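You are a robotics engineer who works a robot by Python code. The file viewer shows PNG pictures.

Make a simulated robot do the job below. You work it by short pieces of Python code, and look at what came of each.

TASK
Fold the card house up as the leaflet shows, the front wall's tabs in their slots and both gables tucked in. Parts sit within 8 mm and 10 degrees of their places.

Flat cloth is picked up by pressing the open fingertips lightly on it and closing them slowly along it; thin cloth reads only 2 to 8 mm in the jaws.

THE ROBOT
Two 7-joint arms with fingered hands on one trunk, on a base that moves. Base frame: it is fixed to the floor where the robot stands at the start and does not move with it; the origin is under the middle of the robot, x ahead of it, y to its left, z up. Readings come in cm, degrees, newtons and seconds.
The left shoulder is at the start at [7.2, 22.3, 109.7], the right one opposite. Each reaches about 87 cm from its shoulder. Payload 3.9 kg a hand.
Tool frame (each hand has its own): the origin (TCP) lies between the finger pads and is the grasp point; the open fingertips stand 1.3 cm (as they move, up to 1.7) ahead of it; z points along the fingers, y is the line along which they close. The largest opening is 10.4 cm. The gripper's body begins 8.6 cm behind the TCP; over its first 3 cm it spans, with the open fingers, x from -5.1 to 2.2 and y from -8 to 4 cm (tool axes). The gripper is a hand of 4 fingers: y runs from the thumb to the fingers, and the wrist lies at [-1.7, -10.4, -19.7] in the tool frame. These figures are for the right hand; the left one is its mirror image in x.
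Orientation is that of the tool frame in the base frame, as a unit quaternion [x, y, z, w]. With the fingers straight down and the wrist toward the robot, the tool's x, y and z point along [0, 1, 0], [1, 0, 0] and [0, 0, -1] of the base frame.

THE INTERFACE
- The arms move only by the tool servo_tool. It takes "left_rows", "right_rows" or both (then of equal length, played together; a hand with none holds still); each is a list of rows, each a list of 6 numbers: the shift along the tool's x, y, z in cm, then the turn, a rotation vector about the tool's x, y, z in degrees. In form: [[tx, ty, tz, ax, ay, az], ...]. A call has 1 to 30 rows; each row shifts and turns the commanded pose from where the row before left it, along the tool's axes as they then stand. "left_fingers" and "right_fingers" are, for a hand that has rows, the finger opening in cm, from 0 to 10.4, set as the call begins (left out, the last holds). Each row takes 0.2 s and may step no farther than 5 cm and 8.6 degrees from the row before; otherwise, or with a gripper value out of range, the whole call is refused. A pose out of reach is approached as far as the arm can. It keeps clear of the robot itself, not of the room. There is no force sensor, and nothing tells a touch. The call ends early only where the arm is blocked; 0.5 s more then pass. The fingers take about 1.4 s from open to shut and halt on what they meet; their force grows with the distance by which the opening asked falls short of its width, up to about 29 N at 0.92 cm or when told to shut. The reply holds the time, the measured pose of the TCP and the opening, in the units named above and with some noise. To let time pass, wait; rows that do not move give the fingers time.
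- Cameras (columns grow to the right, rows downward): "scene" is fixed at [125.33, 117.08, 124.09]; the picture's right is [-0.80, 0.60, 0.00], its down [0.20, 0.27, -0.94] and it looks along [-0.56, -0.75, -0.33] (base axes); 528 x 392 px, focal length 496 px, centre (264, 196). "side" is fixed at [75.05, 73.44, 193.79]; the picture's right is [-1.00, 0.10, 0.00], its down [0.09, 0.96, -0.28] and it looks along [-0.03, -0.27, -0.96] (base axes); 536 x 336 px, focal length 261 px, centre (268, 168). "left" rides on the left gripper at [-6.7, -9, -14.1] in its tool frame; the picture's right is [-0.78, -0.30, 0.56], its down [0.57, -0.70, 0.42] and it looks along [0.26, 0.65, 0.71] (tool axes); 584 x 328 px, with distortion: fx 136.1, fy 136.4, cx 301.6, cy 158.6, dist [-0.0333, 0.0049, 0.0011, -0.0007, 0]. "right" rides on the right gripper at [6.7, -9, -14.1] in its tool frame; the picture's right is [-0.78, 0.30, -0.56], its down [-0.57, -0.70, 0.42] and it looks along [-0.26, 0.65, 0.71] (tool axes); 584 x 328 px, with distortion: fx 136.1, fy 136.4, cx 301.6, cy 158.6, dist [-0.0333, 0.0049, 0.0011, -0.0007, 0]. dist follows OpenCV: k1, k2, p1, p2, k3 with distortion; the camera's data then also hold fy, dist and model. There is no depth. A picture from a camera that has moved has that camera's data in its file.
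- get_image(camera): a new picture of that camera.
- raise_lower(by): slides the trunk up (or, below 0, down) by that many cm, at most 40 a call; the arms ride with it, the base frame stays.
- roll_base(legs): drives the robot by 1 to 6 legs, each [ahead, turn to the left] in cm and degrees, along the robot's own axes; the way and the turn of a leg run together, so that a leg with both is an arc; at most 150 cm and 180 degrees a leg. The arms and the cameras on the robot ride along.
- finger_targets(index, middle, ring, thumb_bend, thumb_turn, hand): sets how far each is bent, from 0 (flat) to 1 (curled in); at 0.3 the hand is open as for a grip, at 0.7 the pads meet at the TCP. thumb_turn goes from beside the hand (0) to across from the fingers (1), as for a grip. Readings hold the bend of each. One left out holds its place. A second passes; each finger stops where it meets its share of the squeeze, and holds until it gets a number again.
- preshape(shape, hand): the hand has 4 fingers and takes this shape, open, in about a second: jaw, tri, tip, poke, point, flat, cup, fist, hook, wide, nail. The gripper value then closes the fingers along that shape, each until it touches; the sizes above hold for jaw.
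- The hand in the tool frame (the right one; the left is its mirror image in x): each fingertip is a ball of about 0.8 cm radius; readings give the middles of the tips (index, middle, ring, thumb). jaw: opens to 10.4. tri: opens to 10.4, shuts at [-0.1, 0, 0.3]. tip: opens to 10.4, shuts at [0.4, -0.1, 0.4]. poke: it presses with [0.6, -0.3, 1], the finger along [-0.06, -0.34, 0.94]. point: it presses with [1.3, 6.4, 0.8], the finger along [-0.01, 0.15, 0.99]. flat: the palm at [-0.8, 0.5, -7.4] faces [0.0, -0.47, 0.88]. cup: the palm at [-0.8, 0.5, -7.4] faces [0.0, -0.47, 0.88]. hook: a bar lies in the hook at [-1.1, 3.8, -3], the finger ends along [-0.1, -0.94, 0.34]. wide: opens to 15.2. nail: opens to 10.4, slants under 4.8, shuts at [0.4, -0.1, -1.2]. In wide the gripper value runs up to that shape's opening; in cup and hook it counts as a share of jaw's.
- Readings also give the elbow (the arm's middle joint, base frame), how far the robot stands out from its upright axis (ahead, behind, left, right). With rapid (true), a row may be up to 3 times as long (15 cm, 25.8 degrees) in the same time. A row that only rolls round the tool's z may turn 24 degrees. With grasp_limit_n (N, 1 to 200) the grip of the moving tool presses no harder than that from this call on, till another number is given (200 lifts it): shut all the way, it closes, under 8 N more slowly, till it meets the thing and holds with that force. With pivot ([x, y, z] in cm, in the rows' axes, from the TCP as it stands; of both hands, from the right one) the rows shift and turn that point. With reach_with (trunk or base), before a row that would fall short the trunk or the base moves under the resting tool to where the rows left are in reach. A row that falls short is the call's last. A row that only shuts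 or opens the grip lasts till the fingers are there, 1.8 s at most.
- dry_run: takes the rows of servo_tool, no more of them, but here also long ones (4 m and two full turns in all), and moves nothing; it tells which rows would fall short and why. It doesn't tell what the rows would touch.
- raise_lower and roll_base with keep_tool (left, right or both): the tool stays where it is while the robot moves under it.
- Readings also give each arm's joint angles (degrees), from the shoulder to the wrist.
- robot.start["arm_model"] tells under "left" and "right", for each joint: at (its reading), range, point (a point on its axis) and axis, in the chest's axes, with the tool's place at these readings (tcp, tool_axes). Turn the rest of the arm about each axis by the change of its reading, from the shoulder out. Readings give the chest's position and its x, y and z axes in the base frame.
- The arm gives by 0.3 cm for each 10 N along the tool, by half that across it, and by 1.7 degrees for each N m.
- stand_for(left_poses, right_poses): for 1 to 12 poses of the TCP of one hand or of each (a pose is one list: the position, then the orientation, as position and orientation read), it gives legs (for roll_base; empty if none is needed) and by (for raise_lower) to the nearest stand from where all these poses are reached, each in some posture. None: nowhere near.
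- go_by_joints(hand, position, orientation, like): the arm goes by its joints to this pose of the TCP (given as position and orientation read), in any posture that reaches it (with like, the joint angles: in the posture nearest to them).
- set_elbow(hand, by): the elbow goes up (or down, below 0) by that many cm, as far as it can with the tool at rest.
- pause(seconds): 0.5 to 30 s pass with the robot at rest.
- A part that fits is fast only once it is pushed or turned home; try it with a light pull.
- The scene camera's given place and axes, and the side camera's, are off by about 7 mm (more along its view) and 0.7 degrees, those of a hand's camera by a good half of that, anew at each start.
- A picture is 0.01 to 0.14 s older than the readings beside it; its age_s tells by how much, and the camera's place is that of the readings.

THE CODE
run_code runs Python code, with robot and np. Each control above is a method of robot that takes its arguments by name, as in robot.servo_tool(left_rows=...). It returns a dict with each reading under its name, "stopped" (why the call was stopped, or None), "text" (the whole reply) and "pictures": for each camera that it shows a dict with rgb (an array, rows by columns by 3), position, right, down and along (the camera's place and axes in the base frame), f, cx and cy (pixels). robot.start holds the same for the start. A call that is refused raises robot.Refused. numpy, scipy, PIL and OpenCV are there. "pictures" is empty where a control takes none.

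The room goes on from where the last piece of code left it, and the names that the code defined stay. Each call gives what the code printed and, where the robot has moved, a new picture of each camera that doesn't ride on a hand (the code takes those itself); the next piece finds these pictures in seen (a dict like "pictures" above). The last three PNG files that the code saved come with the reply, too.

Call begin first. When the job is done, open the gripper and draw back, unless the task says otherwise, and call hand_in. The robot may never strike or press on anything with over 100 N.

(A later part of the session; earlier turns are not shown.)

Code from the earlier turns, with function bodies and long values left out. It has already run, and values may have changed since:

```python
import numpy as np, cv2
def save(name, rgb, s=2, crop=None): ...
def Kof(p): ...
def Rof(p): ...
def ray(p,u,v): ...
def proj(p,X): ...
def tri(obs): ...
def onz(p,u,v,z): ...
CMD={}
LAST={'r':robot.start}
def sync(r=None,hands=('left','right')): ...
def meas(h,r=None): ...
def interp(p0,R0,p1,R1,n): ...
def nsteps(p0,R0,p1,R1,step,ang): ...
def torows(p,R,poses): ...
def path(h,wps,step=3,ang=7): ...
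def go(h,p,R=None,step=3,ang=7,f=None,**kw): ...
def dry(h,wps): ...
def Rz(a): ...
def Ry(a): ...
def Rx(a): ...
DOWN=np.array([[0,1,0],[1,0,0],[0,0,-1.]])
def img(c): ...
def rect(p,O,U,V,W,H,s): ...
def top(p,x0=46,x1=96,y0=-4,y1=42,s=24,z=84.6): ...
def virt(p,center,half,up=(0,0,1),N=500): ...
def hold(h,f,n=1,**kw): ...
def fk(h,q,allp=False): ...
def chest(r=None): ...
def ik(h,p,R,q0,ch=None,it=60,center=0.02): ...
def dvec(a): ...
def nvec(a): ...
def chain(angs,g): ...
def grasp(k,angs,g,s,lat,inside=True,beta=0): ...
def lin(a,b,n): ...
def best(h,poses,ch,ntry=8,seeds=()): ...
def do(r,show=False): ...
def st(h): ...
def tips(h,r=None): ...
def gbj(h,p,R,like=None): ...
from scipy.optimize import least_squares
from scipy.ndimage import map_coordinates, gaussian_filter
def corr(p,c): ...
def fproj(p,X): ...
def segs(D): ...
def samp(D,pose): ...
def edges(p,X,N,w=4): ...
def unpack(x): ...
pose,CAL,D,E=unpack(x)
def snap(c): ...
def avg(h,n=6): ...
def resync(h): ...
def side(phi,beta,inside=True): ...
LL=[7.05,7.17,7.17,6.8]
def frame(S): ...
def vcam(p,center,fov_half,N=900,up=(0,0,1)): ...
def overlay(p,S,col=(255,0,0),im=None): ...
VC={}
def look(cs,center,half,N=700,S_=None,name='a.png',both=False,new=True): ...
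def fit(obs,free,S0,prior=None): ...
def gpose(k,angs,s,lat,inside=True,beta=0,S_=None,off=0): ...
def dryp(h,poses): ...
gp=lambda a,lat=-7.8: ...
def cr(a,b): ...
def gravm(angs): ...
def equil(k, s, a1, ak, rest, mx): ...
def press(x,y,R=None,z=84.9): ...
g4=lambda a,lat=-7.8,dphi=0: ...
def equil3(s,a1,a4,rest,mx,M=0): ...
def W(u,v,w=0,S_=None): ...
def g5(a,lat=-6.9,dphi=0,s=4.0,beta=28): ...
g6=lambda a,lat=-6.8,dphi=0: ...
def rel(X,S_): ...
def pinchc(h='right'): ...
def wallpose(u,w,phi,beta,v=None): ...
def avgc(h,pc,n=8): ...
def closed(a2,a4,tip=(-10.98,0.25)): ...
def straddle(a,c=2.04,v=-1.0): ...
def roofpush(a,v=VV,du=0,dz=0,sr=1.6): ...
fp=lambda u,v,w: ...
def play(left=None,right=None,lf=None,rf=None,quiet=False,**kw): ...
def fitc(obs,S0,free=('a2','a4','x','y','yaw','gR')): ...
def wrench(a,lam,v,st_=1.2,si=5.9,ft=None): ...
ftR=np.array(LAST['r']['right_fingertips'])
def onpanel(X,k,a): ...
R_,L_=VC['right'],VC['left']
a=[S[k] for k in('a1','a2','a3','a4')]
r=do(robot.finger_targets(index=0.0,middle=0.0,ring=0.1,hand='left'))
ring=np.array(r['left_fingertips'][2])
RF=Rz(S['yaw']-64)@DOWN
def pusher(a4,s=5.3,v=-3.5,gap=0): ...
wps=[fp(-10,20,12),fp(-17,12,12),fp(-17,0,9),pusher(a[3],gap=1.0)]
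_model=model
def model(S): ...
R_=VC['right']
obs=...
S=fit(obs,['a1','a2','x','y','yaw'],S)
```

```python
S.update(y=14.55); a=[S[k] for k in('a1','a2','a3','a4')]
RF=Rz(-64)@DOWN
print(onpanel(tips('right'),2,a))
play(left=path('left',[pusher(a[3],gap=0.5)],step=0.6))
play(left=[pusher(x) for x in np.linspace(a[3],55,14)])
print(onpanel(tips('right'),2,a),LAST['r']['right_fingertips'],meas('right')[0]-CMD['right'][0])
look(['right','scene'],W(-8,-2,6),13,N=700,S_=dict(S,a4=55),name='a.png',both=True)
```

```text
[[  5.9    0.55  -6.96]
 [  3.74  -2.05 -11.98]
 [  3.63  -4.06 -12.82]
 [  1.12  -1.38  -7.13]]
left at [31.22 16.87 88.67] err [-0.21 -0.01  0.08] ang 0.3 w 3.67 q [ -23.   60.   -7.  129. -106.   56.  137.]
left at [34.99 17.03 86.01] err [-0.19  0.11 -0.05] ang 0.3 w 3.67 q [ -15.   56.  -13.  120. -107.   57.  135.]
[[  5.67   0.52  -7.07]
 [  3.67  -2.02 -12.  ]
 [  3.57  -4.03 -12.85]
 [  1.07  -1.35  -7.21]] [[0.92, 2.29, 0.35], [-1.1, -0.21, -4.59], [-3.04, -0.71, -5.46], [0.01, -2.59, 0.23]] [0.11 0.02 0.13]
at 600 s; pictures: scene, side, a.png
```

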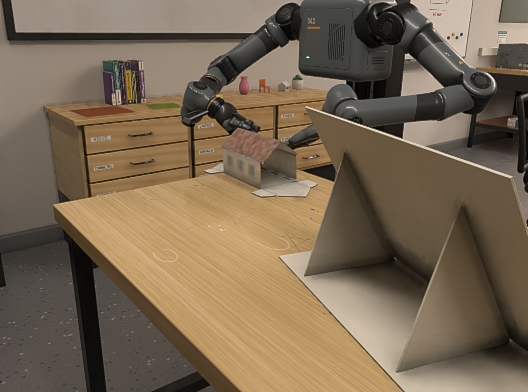

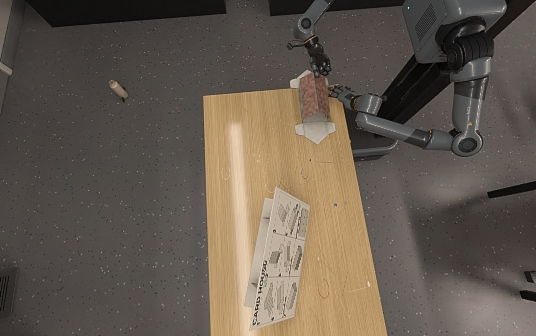

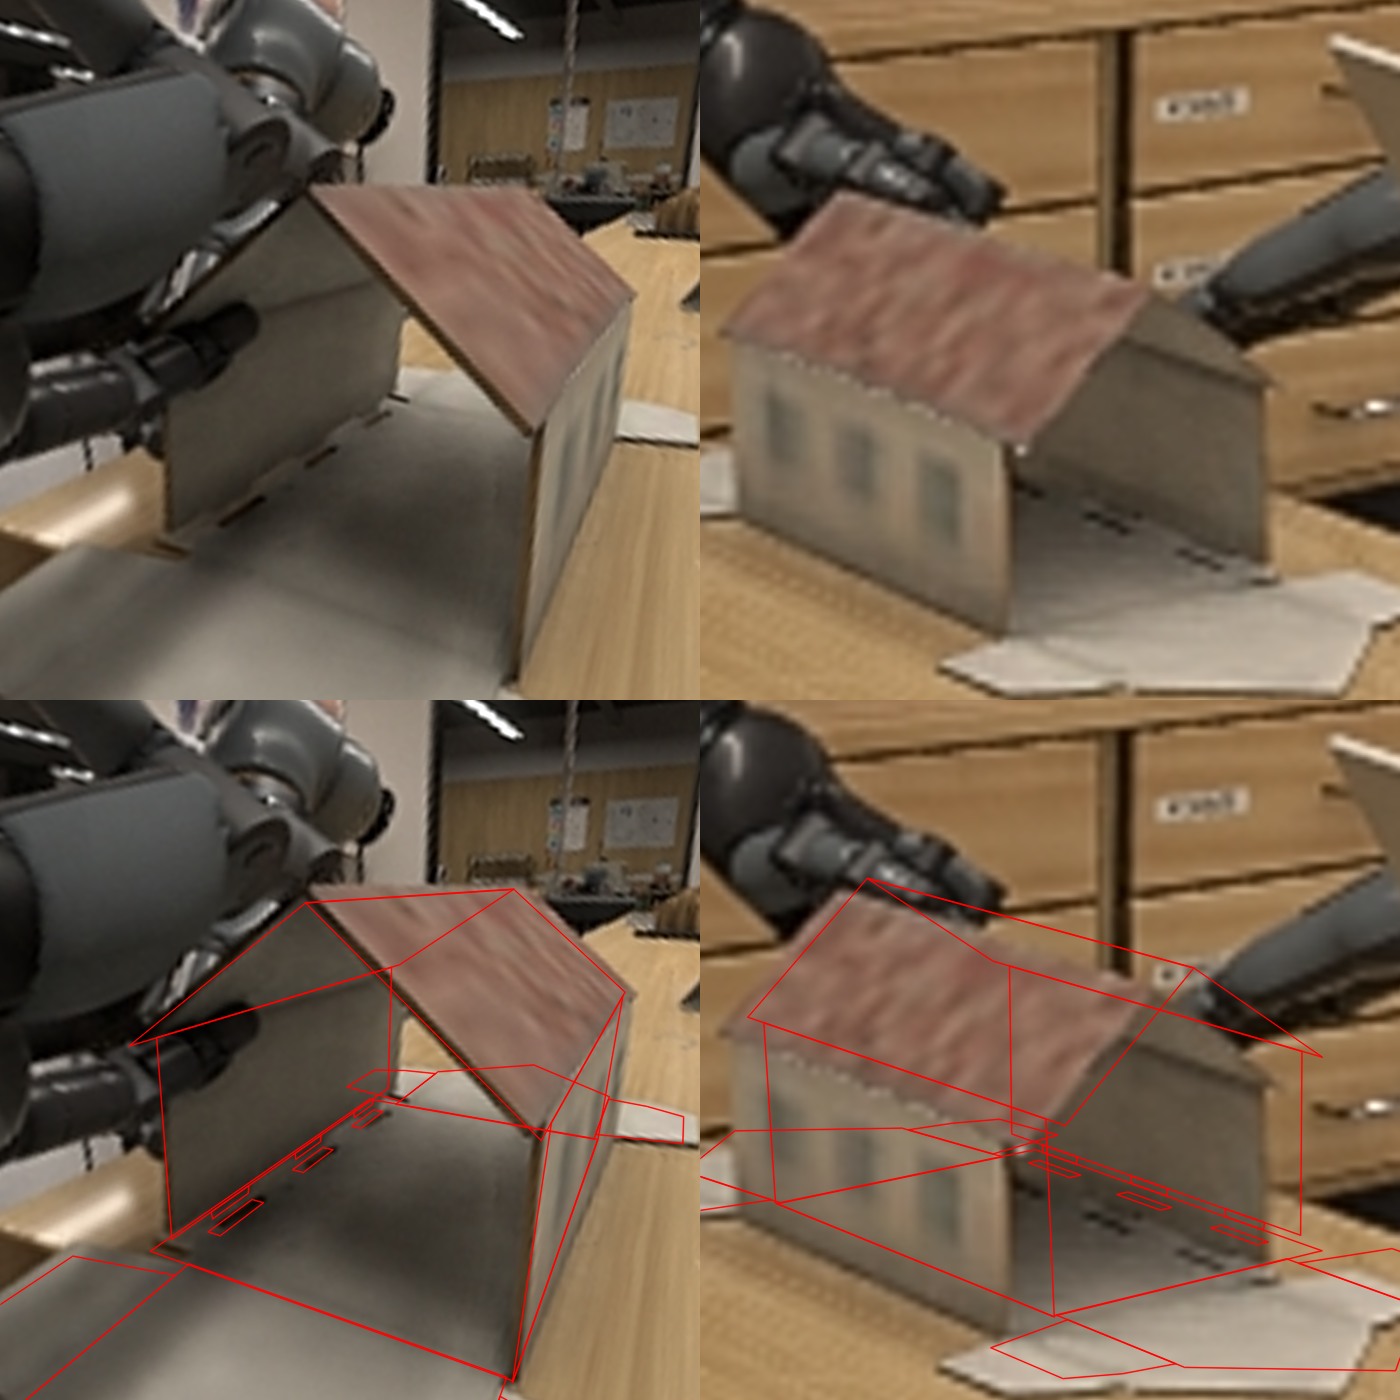

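```python
play(left=[pusher(x) for x in np.linspace(55,83,10)])
look(['right','scene'],W(-8,-2,6),13,N=700,S_=dict(S,a4=80),name='b.png',both=True)
play(left=[pusher(x) for x in np.linspace(83,35,14)])
look(['right','scene'],W(-8,-2,6),13,N=700,S_=dict(S,a4=50),name='a.png',both=True)
```

```text
left at [37.51 17.12 86.27] err [-0.27  0.17  0.05] ang 0.2 w 3.67 q [ -10.   55.  -14.  117. -106.   59.  135.]
left at [33.31 17.03 86.82] err [-0.13  0.13  0.1 ] ang 0.3 w 3.67 q [ -18.   58.  -11.  124. -107.   56.  136.]
at 606 s; pictures: scene, side, b.png, a.png
```

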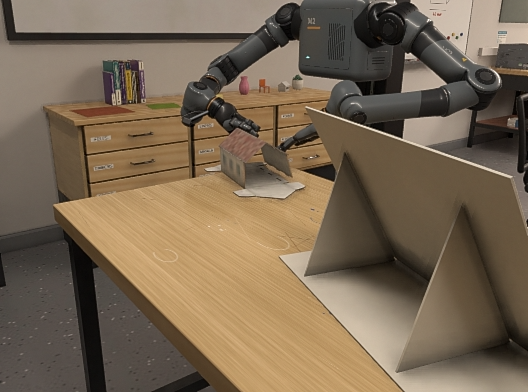

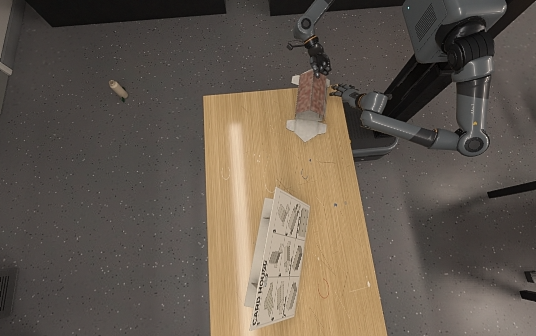

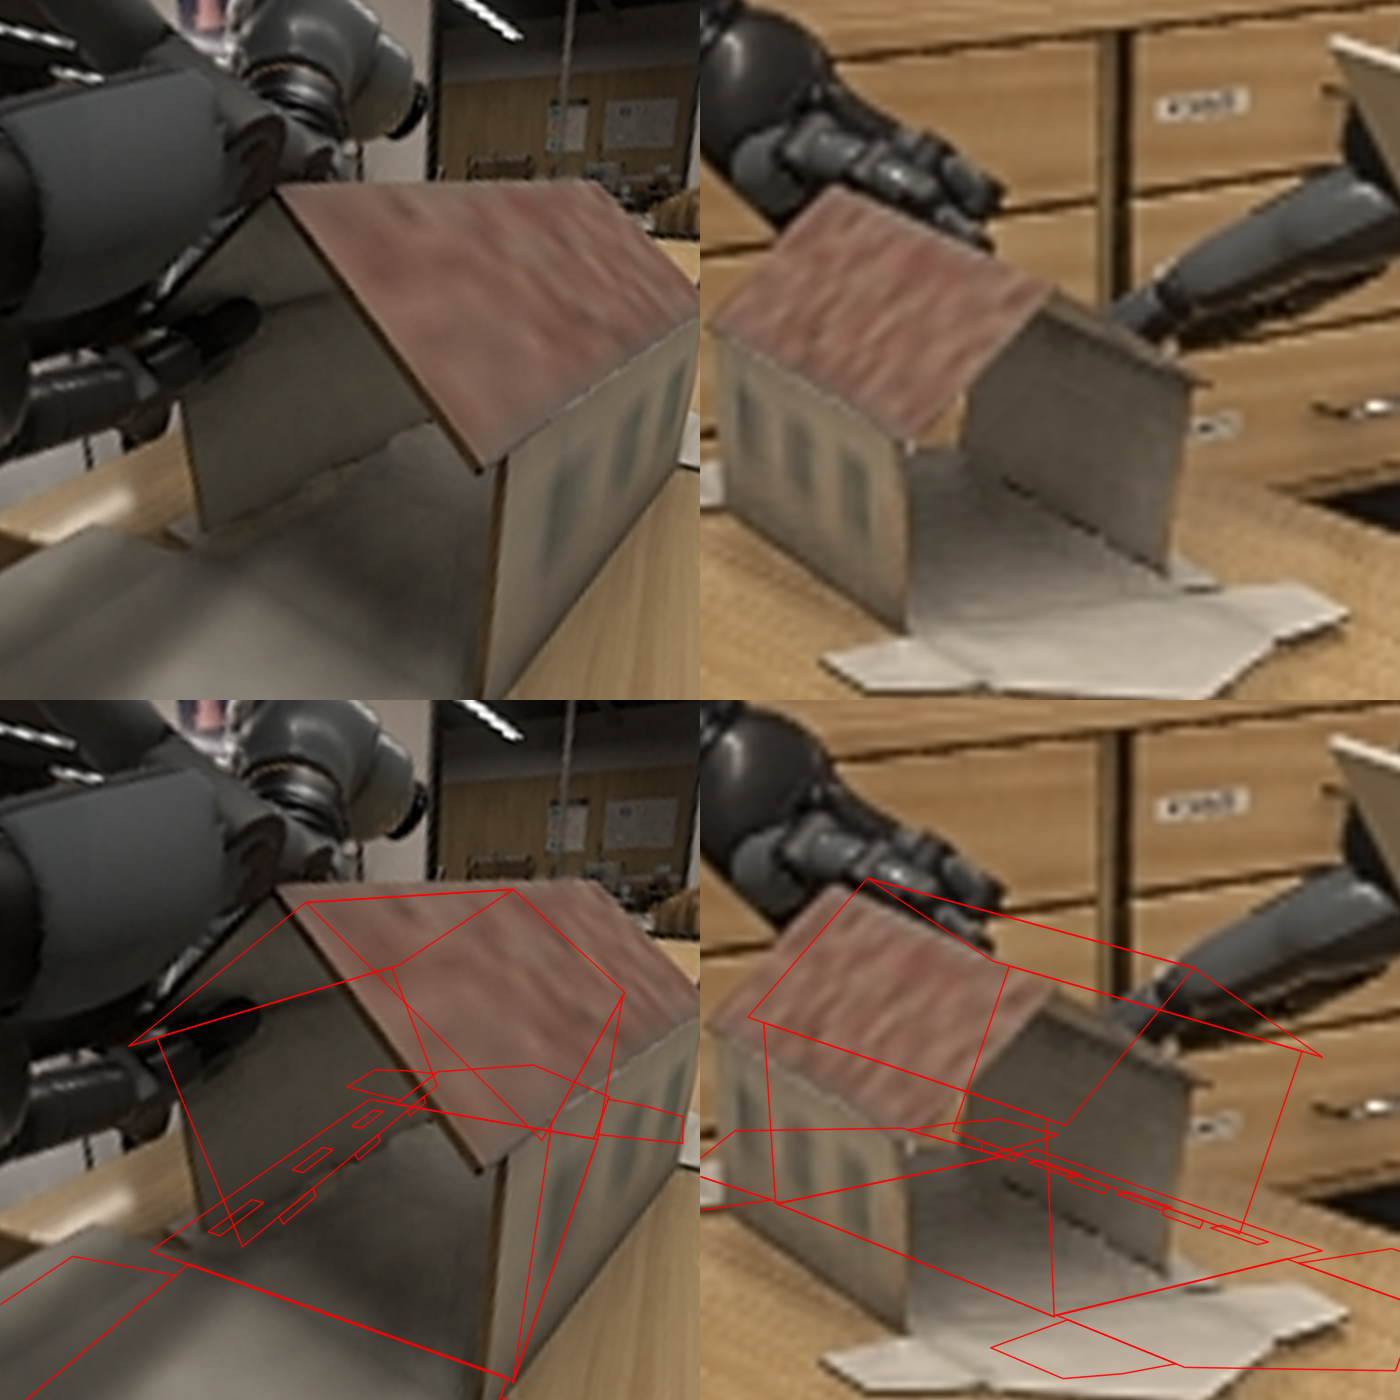

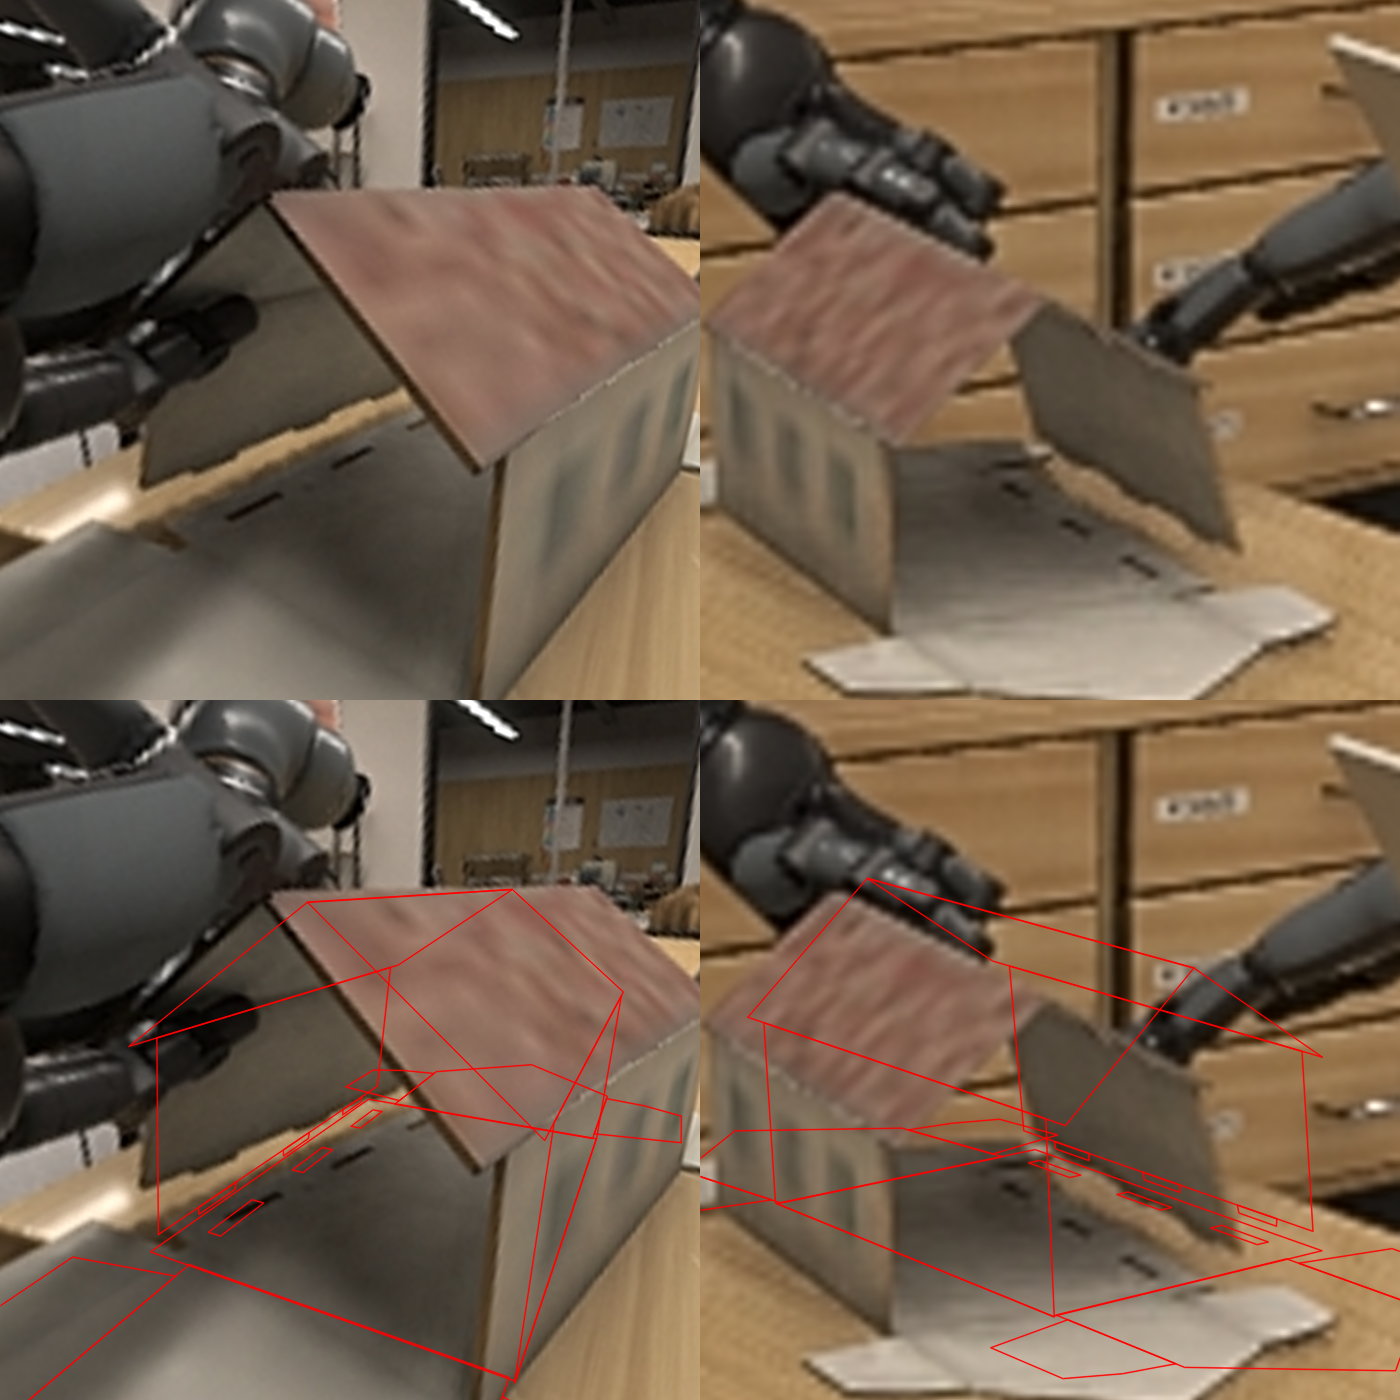

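```python
R_=VC['right']
obs=[(R_,'r11R',270,194),(R_,'r10R',479,474),(R_,'r11L',592,186),(R_,'fw1R',142,488),(R_,'fw1L',403,387),(R_,'sR',254,507),(R_,'sM',350,458),(R_,'fRnb',92,521)]
S=fit(obs,['a1','a2','a3','a4','x','y','yaw'],dict(S,yaw=-13,a4=35))
a=[S[k] for k in('a1','a2','a3','a4')]
print(onpanel(tips('right'),2,a),onpanel(tips('left'),3,a))
go('left',CMD['left'][0]+[-2,1,2],step=1)
r=do(robot.finger_targets(index=0.85,middle=0.85,ring=0.1,hand='left')); do(robot.pause(seconds=0.5)); print(LAST['r']['left_fingertips'])
look(['right','scene'],W(-8,-2,6),13,N=700,S_=S,name='a.png',both=True)
```

```text
{'a1': 84.8, 'a2': 54.27, 'a3': 91.16, 'a4': 0.23, 'x': 55.45, 'y': 12.79, 'yaw': -12.48} res [0.1  0.17 0.12 0.25 0.39 0.07 0.16 0.25]
[[  5.6   -1.12  -7.41]
 [  2.15  -1.99 -12.38]
 [  1.52  -3.66 -13.49]
 [  0.94  -1.55  -7.03]] [[  7.06  -5.31  -9.09]
 [  5.59  -2.75  -8.24]
 [  5.86  -1.72  -4.93]
 [  7.9  -10.06  -7.59]]
left at [31.35 18.02 88.91] err [-0.09  0.12  0.19] ang 0.3 w 3.67 q [ -25.   61.   -5.  129. -104.   56.  136.]
[[-0.87, 2.86, 0.62], [1.08, 2.65, 0.91], [3.69, 8.58, -1.35], [-4.05, 5.64, -4.75]]
at 609 s; pictures: scene, side, a.png
```

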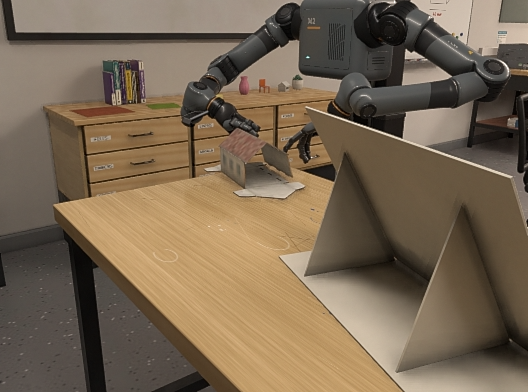

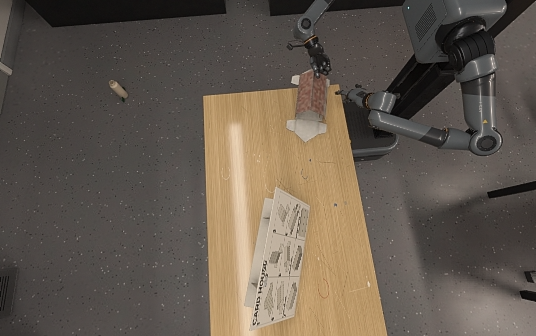

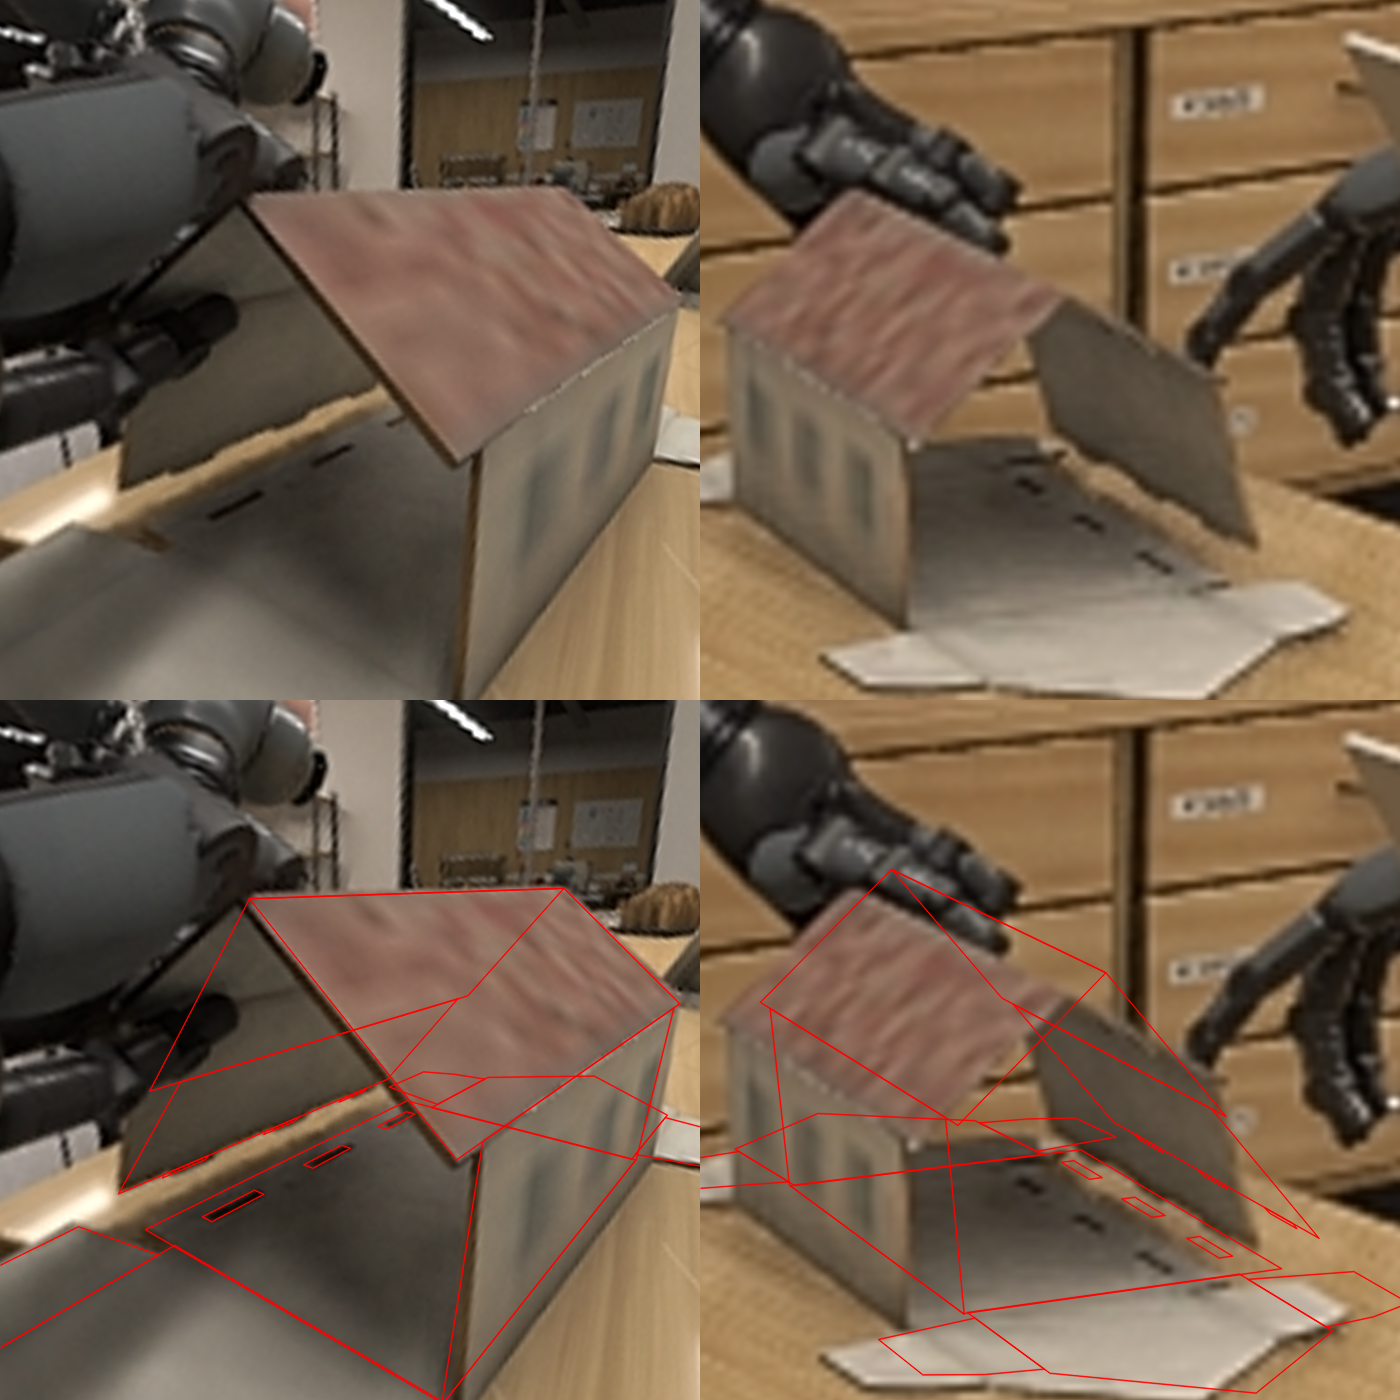

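```python
Dg=dict(fl=12.25,hw=8.6,rw=9.66,w=7.05,r=7.17,fw=6.8,g0=0.17,g1=10.6,ge=15.3,ga=19.75,fp=3.82)
X,N=samp(Dg,np.array([61.95,18.8,85.1,0.1]))
for c in ['scene','side']:
    p=robot.start['pictures'][c]; cc=np.zeros(6)
    if c=='scene':
        # coarse start from the far blank corners
        pts=np.array([[90.15,10.25,85.15],[90.15,27.45,85.15],[56.55,38.55,85.15]]); uv=np.array([[104,203],[133,225],[296,208]],float); 
        print(fproj(p,pts))
    best_=None
    for dx in np.arange(-1.6,1.61,0.2):
        for dy in np.arange(-1.6,1.61,0.2):
            q=corr(p,np.array([0,0,0,dx,dy,0])); B=p['rgb'][...,2].astype(float)
            ui=fproj(q,X-0.6*N); uo=fproj(q,X+0.6*N)
            sc=np.mean(map_coordinates(B,[ui[:,1]-.5,ui[:,0]-.5],order=1)-map_coordinates(B,[uo[:,1]-.5,uo[:,0]-.5],order=1))
            if best_ is None or sc>best_[0]: best_=(sc,dx,dy)
    cc[3:5]=best_[1:]; print(c,best_)
    for it in range(3):
        ob=edges(corr(p,cc),X,N,2.5); I=np.array([o[0] for o in ob]);U=np.array([o[1] for o in ob]);n=np.array([o[2] for o in ob])
        s=least_squares(lambda c_:np.r_[np.sum((fproj(corr(p,c_),X[I])-U)*n,1)/.4,c_/np.array([.7,.7,1.2,.7,.7,.7])],cc,loss='soft_l1'); cc=s.x
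    print(c,len(ob),cc,np.sqrt(np.mean(s.fun**2))); CAL[c]=cc
do(robot.pause(seconds=1.5)); print(LAST['r']['left_fingertips'],LAST['r']['left_bend'])
S.update(a3=74,a4=33)
look(['right','scene'],W(-8,-2,6),13,N=700,S_=S,name='a.png',both=True)
```

```text
[[107.75 200.5 ]
 [138.35 223.8 ]
 [300.04 204.4 ]]
scene (np.float64(55.28369580076785), np.float64(0.1999999999999995), np.float64(0.39999999999999947))
scene 79 [ 0.06  0.41  0.2   0.54  0.42 -0.57] 0.3050553422031784
side (np.float64(63.171919124741045), np.float64(-0.2000000000000004), np.float64(-0.2000000000000004))
side 80 [-0.08 -0.05 -0.14 -0.14 -0.16 -0.1 ] 0.25739385642394325
[[-0.65, -1.2, -1.49], [1.17, -1.19, -1.77], [3.69, 8.58, -1.35], [-4.05, 5.64, -4.75]] [0.8, 0.82, 0.1, 0.74, 0.0]
at 610 s; pictures: scene, side, a.png
```

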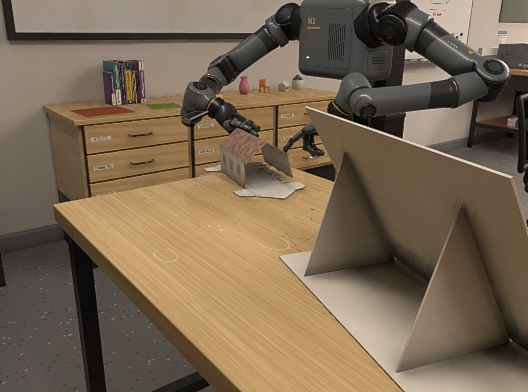

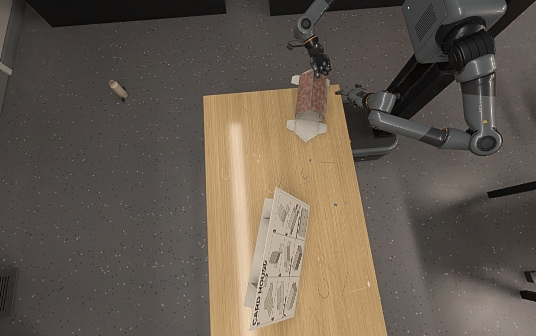

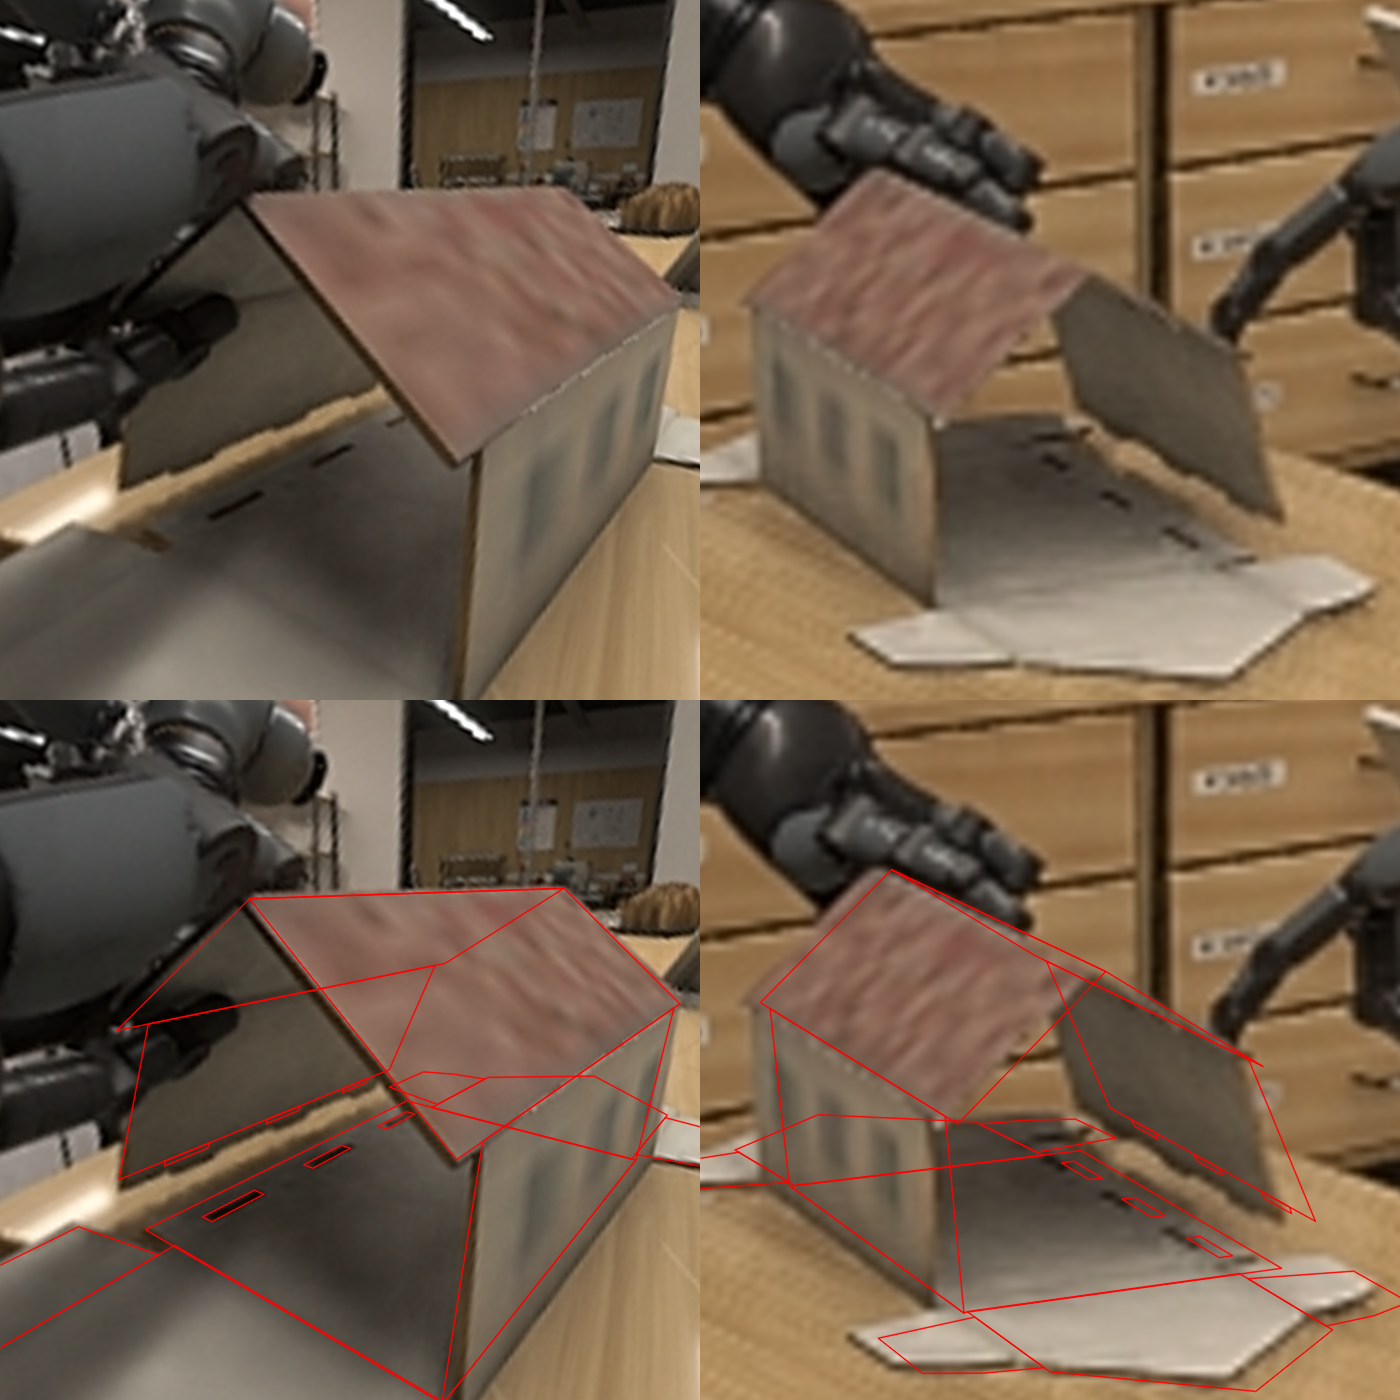

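```python
import time
look(['right','scene','left'],W(-5,0,5),dict(right=40,scene=8,left=35),N=600,S_=S,both=True)
print(a, ftR, ring)
```

```text
[84.8, 54.27, 91.16, 0.23] [[ 0.94  2.43  0.38]
 [-1.1  -0.21 -4.59]
 [-3.04 -0.71 -5.46]
 [ 0.04 -2.62  0.26]] [ 3.83  8.55 -1.29]
at 610 s; pictures: a.png
```

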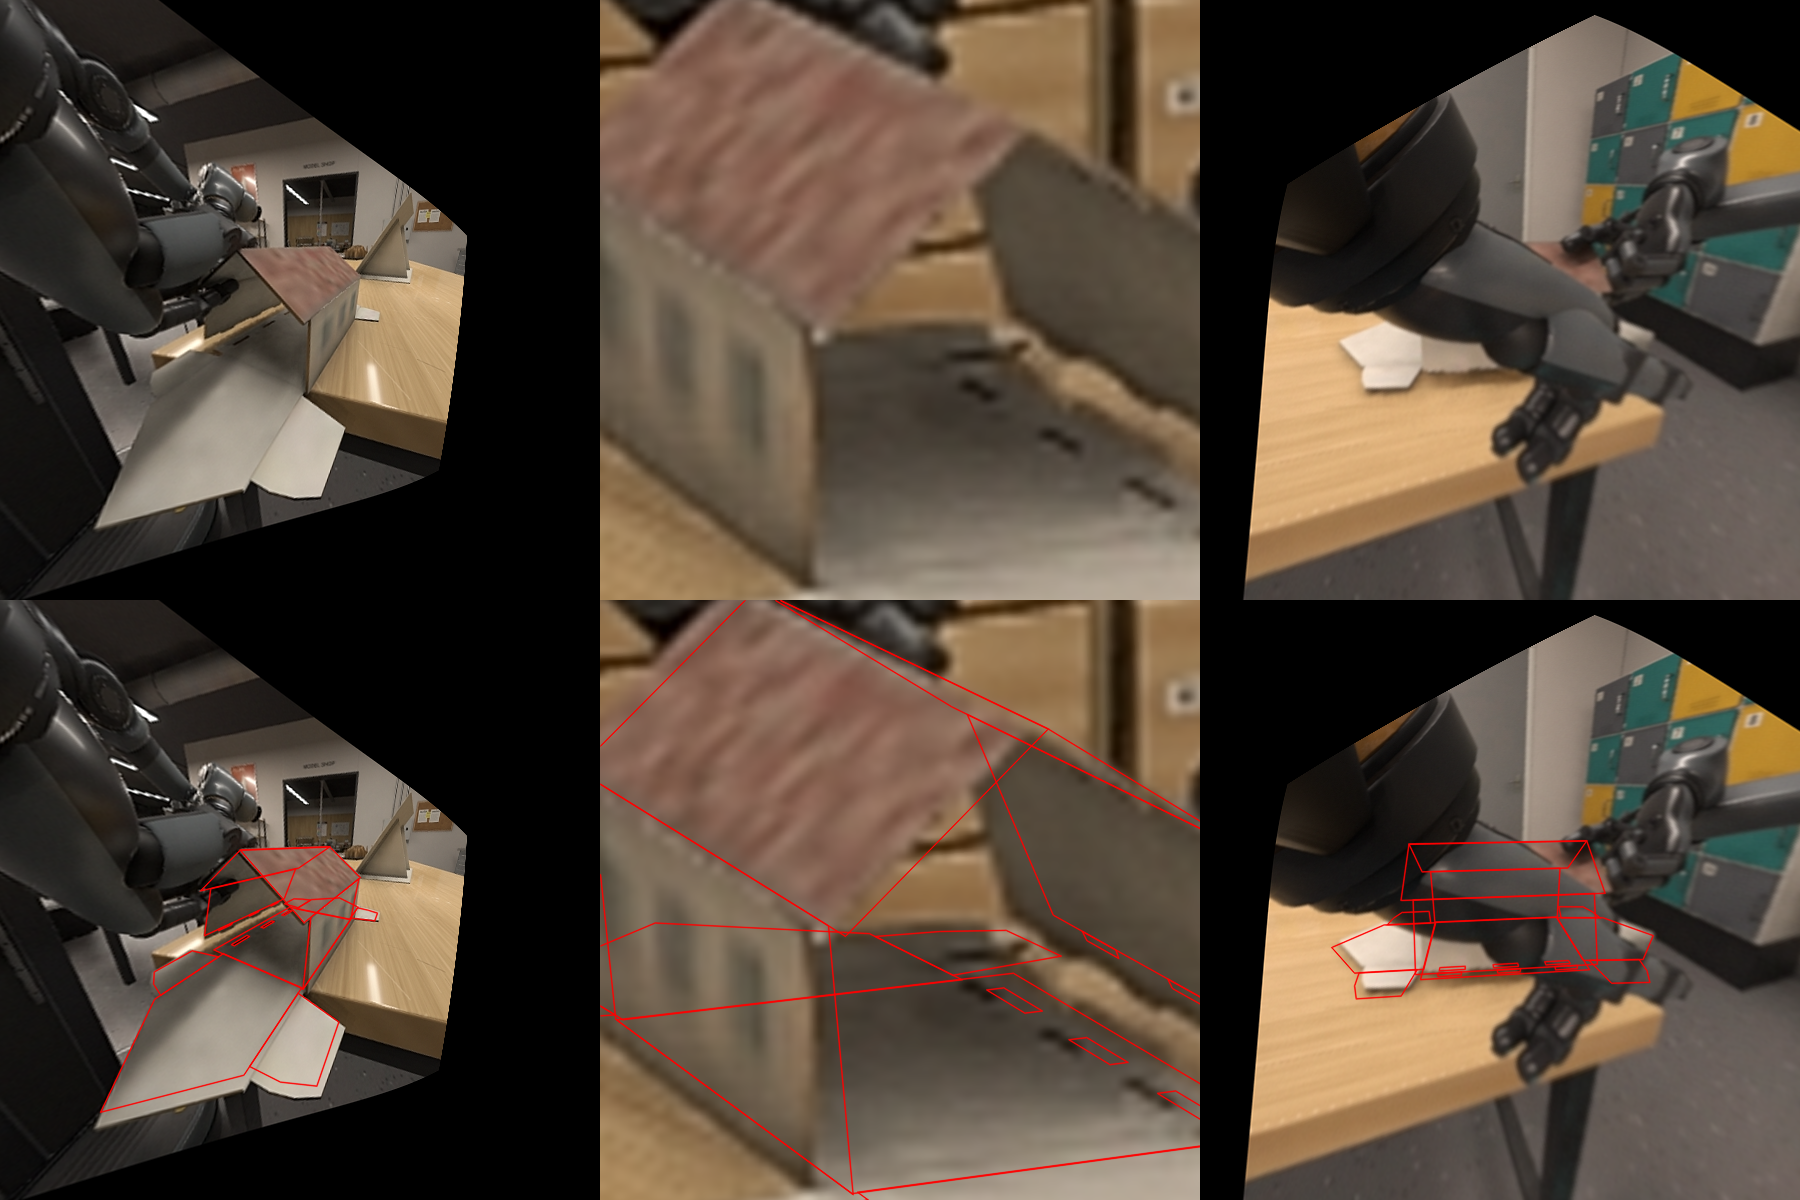

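```python
look(['right','scene'],W(-6,0,4),dict(right=17,scene=15),N=850,S_=None,both=False,name='a.png')
look(['side','left'],W(-6,0,3),dict(side=26,left=26),N=850,S_=S,both=False,name='b.png')
```

```text
at 610 s; pictures: a.png, b.png
```

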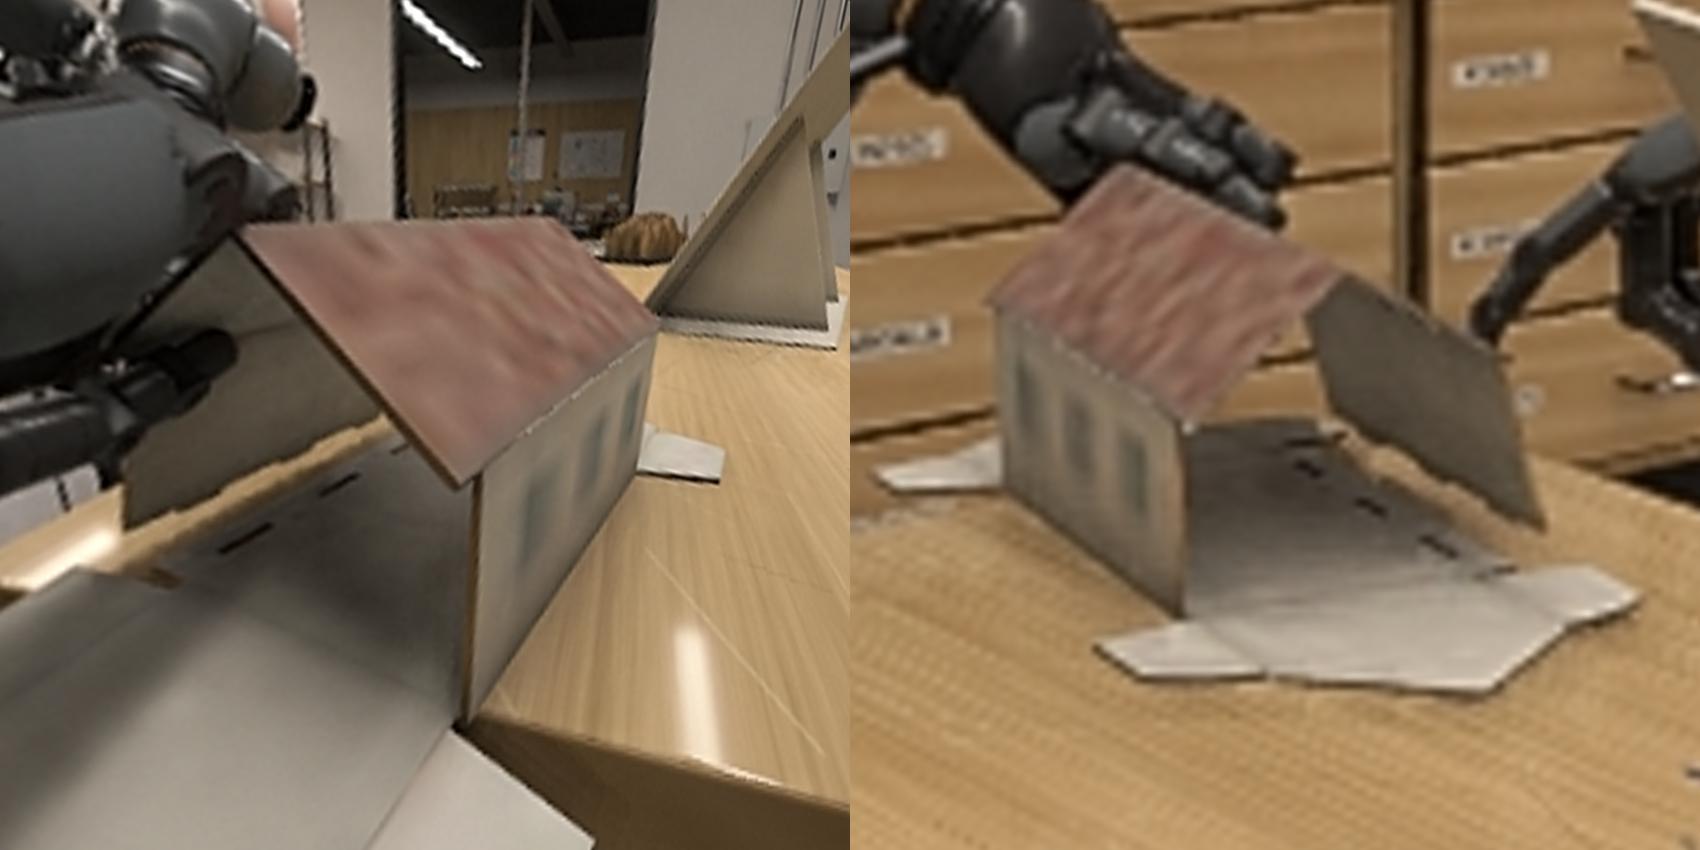

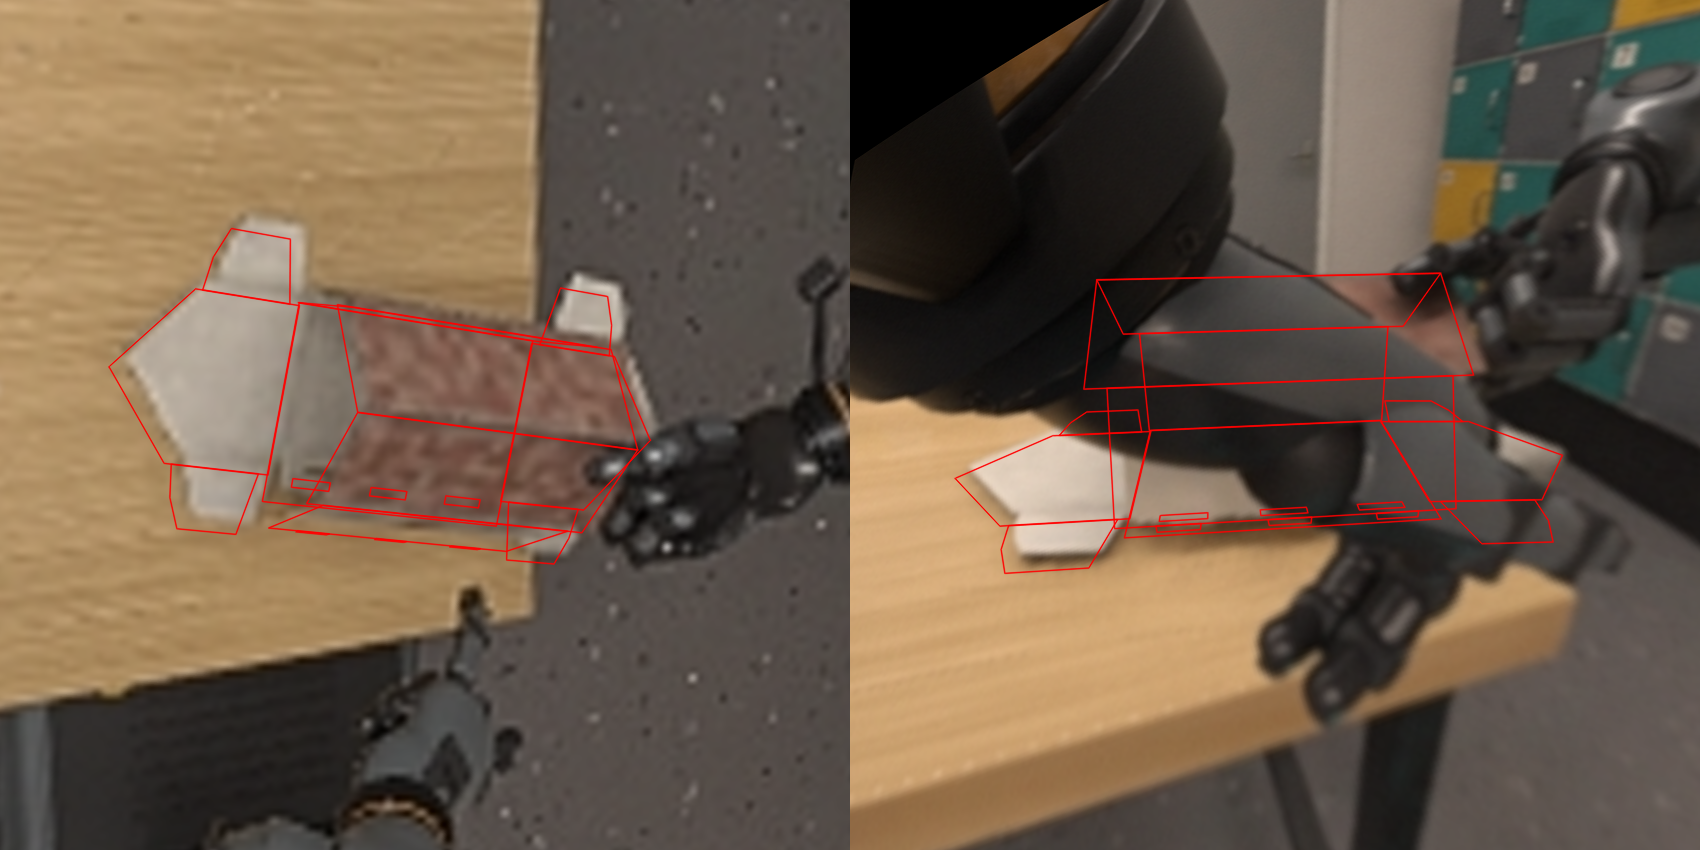

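```python
r_,s_,d_=VC['right'],VC['scene'],VC['side']
obs=[(r_,'r11R',238,233),(r_,'r10R',460,488),(r_,'r11L',555,218),(r_,'r10L',660,322),(r_,'bw0R',466,722),(r_,'fw1R',124,530),(r_,'sR',246,539),(r_,'sM',339,485),(r_,'fLfb',720,482),
(s_,'r10R',138,299),(s_,'r11R',275,166),(s_,'r11L',494,273),(s_,'r10L',338,420),(s_,'r21L',657,355),(s_,'fw1L',695,530),(s_,'fw1R',482,412),(s_,'bw0L',335,612),(s_,'fLfb',245,648),(s_,'fLfc',292,676),(s_,'gLap',642,692),(s_,'fLnb',742,567),(s_,'fLnc',790,597),(s_,'sL',588,546),(s_,'sM',521,506),(s_,'sR',458,468),
(d_,'gLap',127,355),(d_,'fLfb',305,225),(d_,'fLfc',247,215),(d_,'fLnc',192,510),(d_,'fLnb',253,517),(d_,'fRfb',577,274),(d_,'fRfc',620,283)]
S2=fit(obs,['x','y','yaw','a1','a2','a3','a4'],S)
S3=fit(obs,['x','y','z','yaw','a1','a2','a3','a4','pitch','roll'],S)
save('a.png',np.hstack([overlay(r_,S2),overlay(s_,S2)]),1)
print(onpanel(tips('right'),2,[S2[k] for k in('a1','a2','a3','a4')]))
```

```text
{'x': 56.1, 'y': 11.92, 'yaw': -12.33, 'a1': 88.43, 'a2': 51.22, 'a3': 70.53, 'a4': 43.28} res [0.21 0.21 0.09 0.39 0.42 0.26 0.5  0.47 0.33 0.08 0.16 0.19 0.1  0.13
 0.1  0.09 0.29 0.07 0.22 0.41 0.42 0.44 0.23 0.21 0.22 0.25 0.2  0.2
 0.4  0.4  0.38 0.16]
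{'x': 56.16, 'y': 12.0, 'z': 85.26, 'yaw': -12.41, 'a1': 88.73, 'a2': 53.42, 'a3': 69.08, 'a4': 43.33, 'pitch': 0.69, 'roll': 0.01} res [0.2  0.1  0.09 0.32 0.24 0.2  0.16 0.12 0.23 0.26 0.18 0.23 0.1  0.19
 0.06 0.1  0.13 0.22 0.14 0.31 0.19 0.12 0.08 0.11 0.11 0.23 0.15 0.17
 0.4  0.37 0.34 0.12]
[[  5.17   1.2   -7.47]
 [  2.27  -0.91 -12.37]
 [  2.24  -2.7  -13.47]
 [  1.13  -0.97  -7.06]]
at 610 s; pictures: a.png
```

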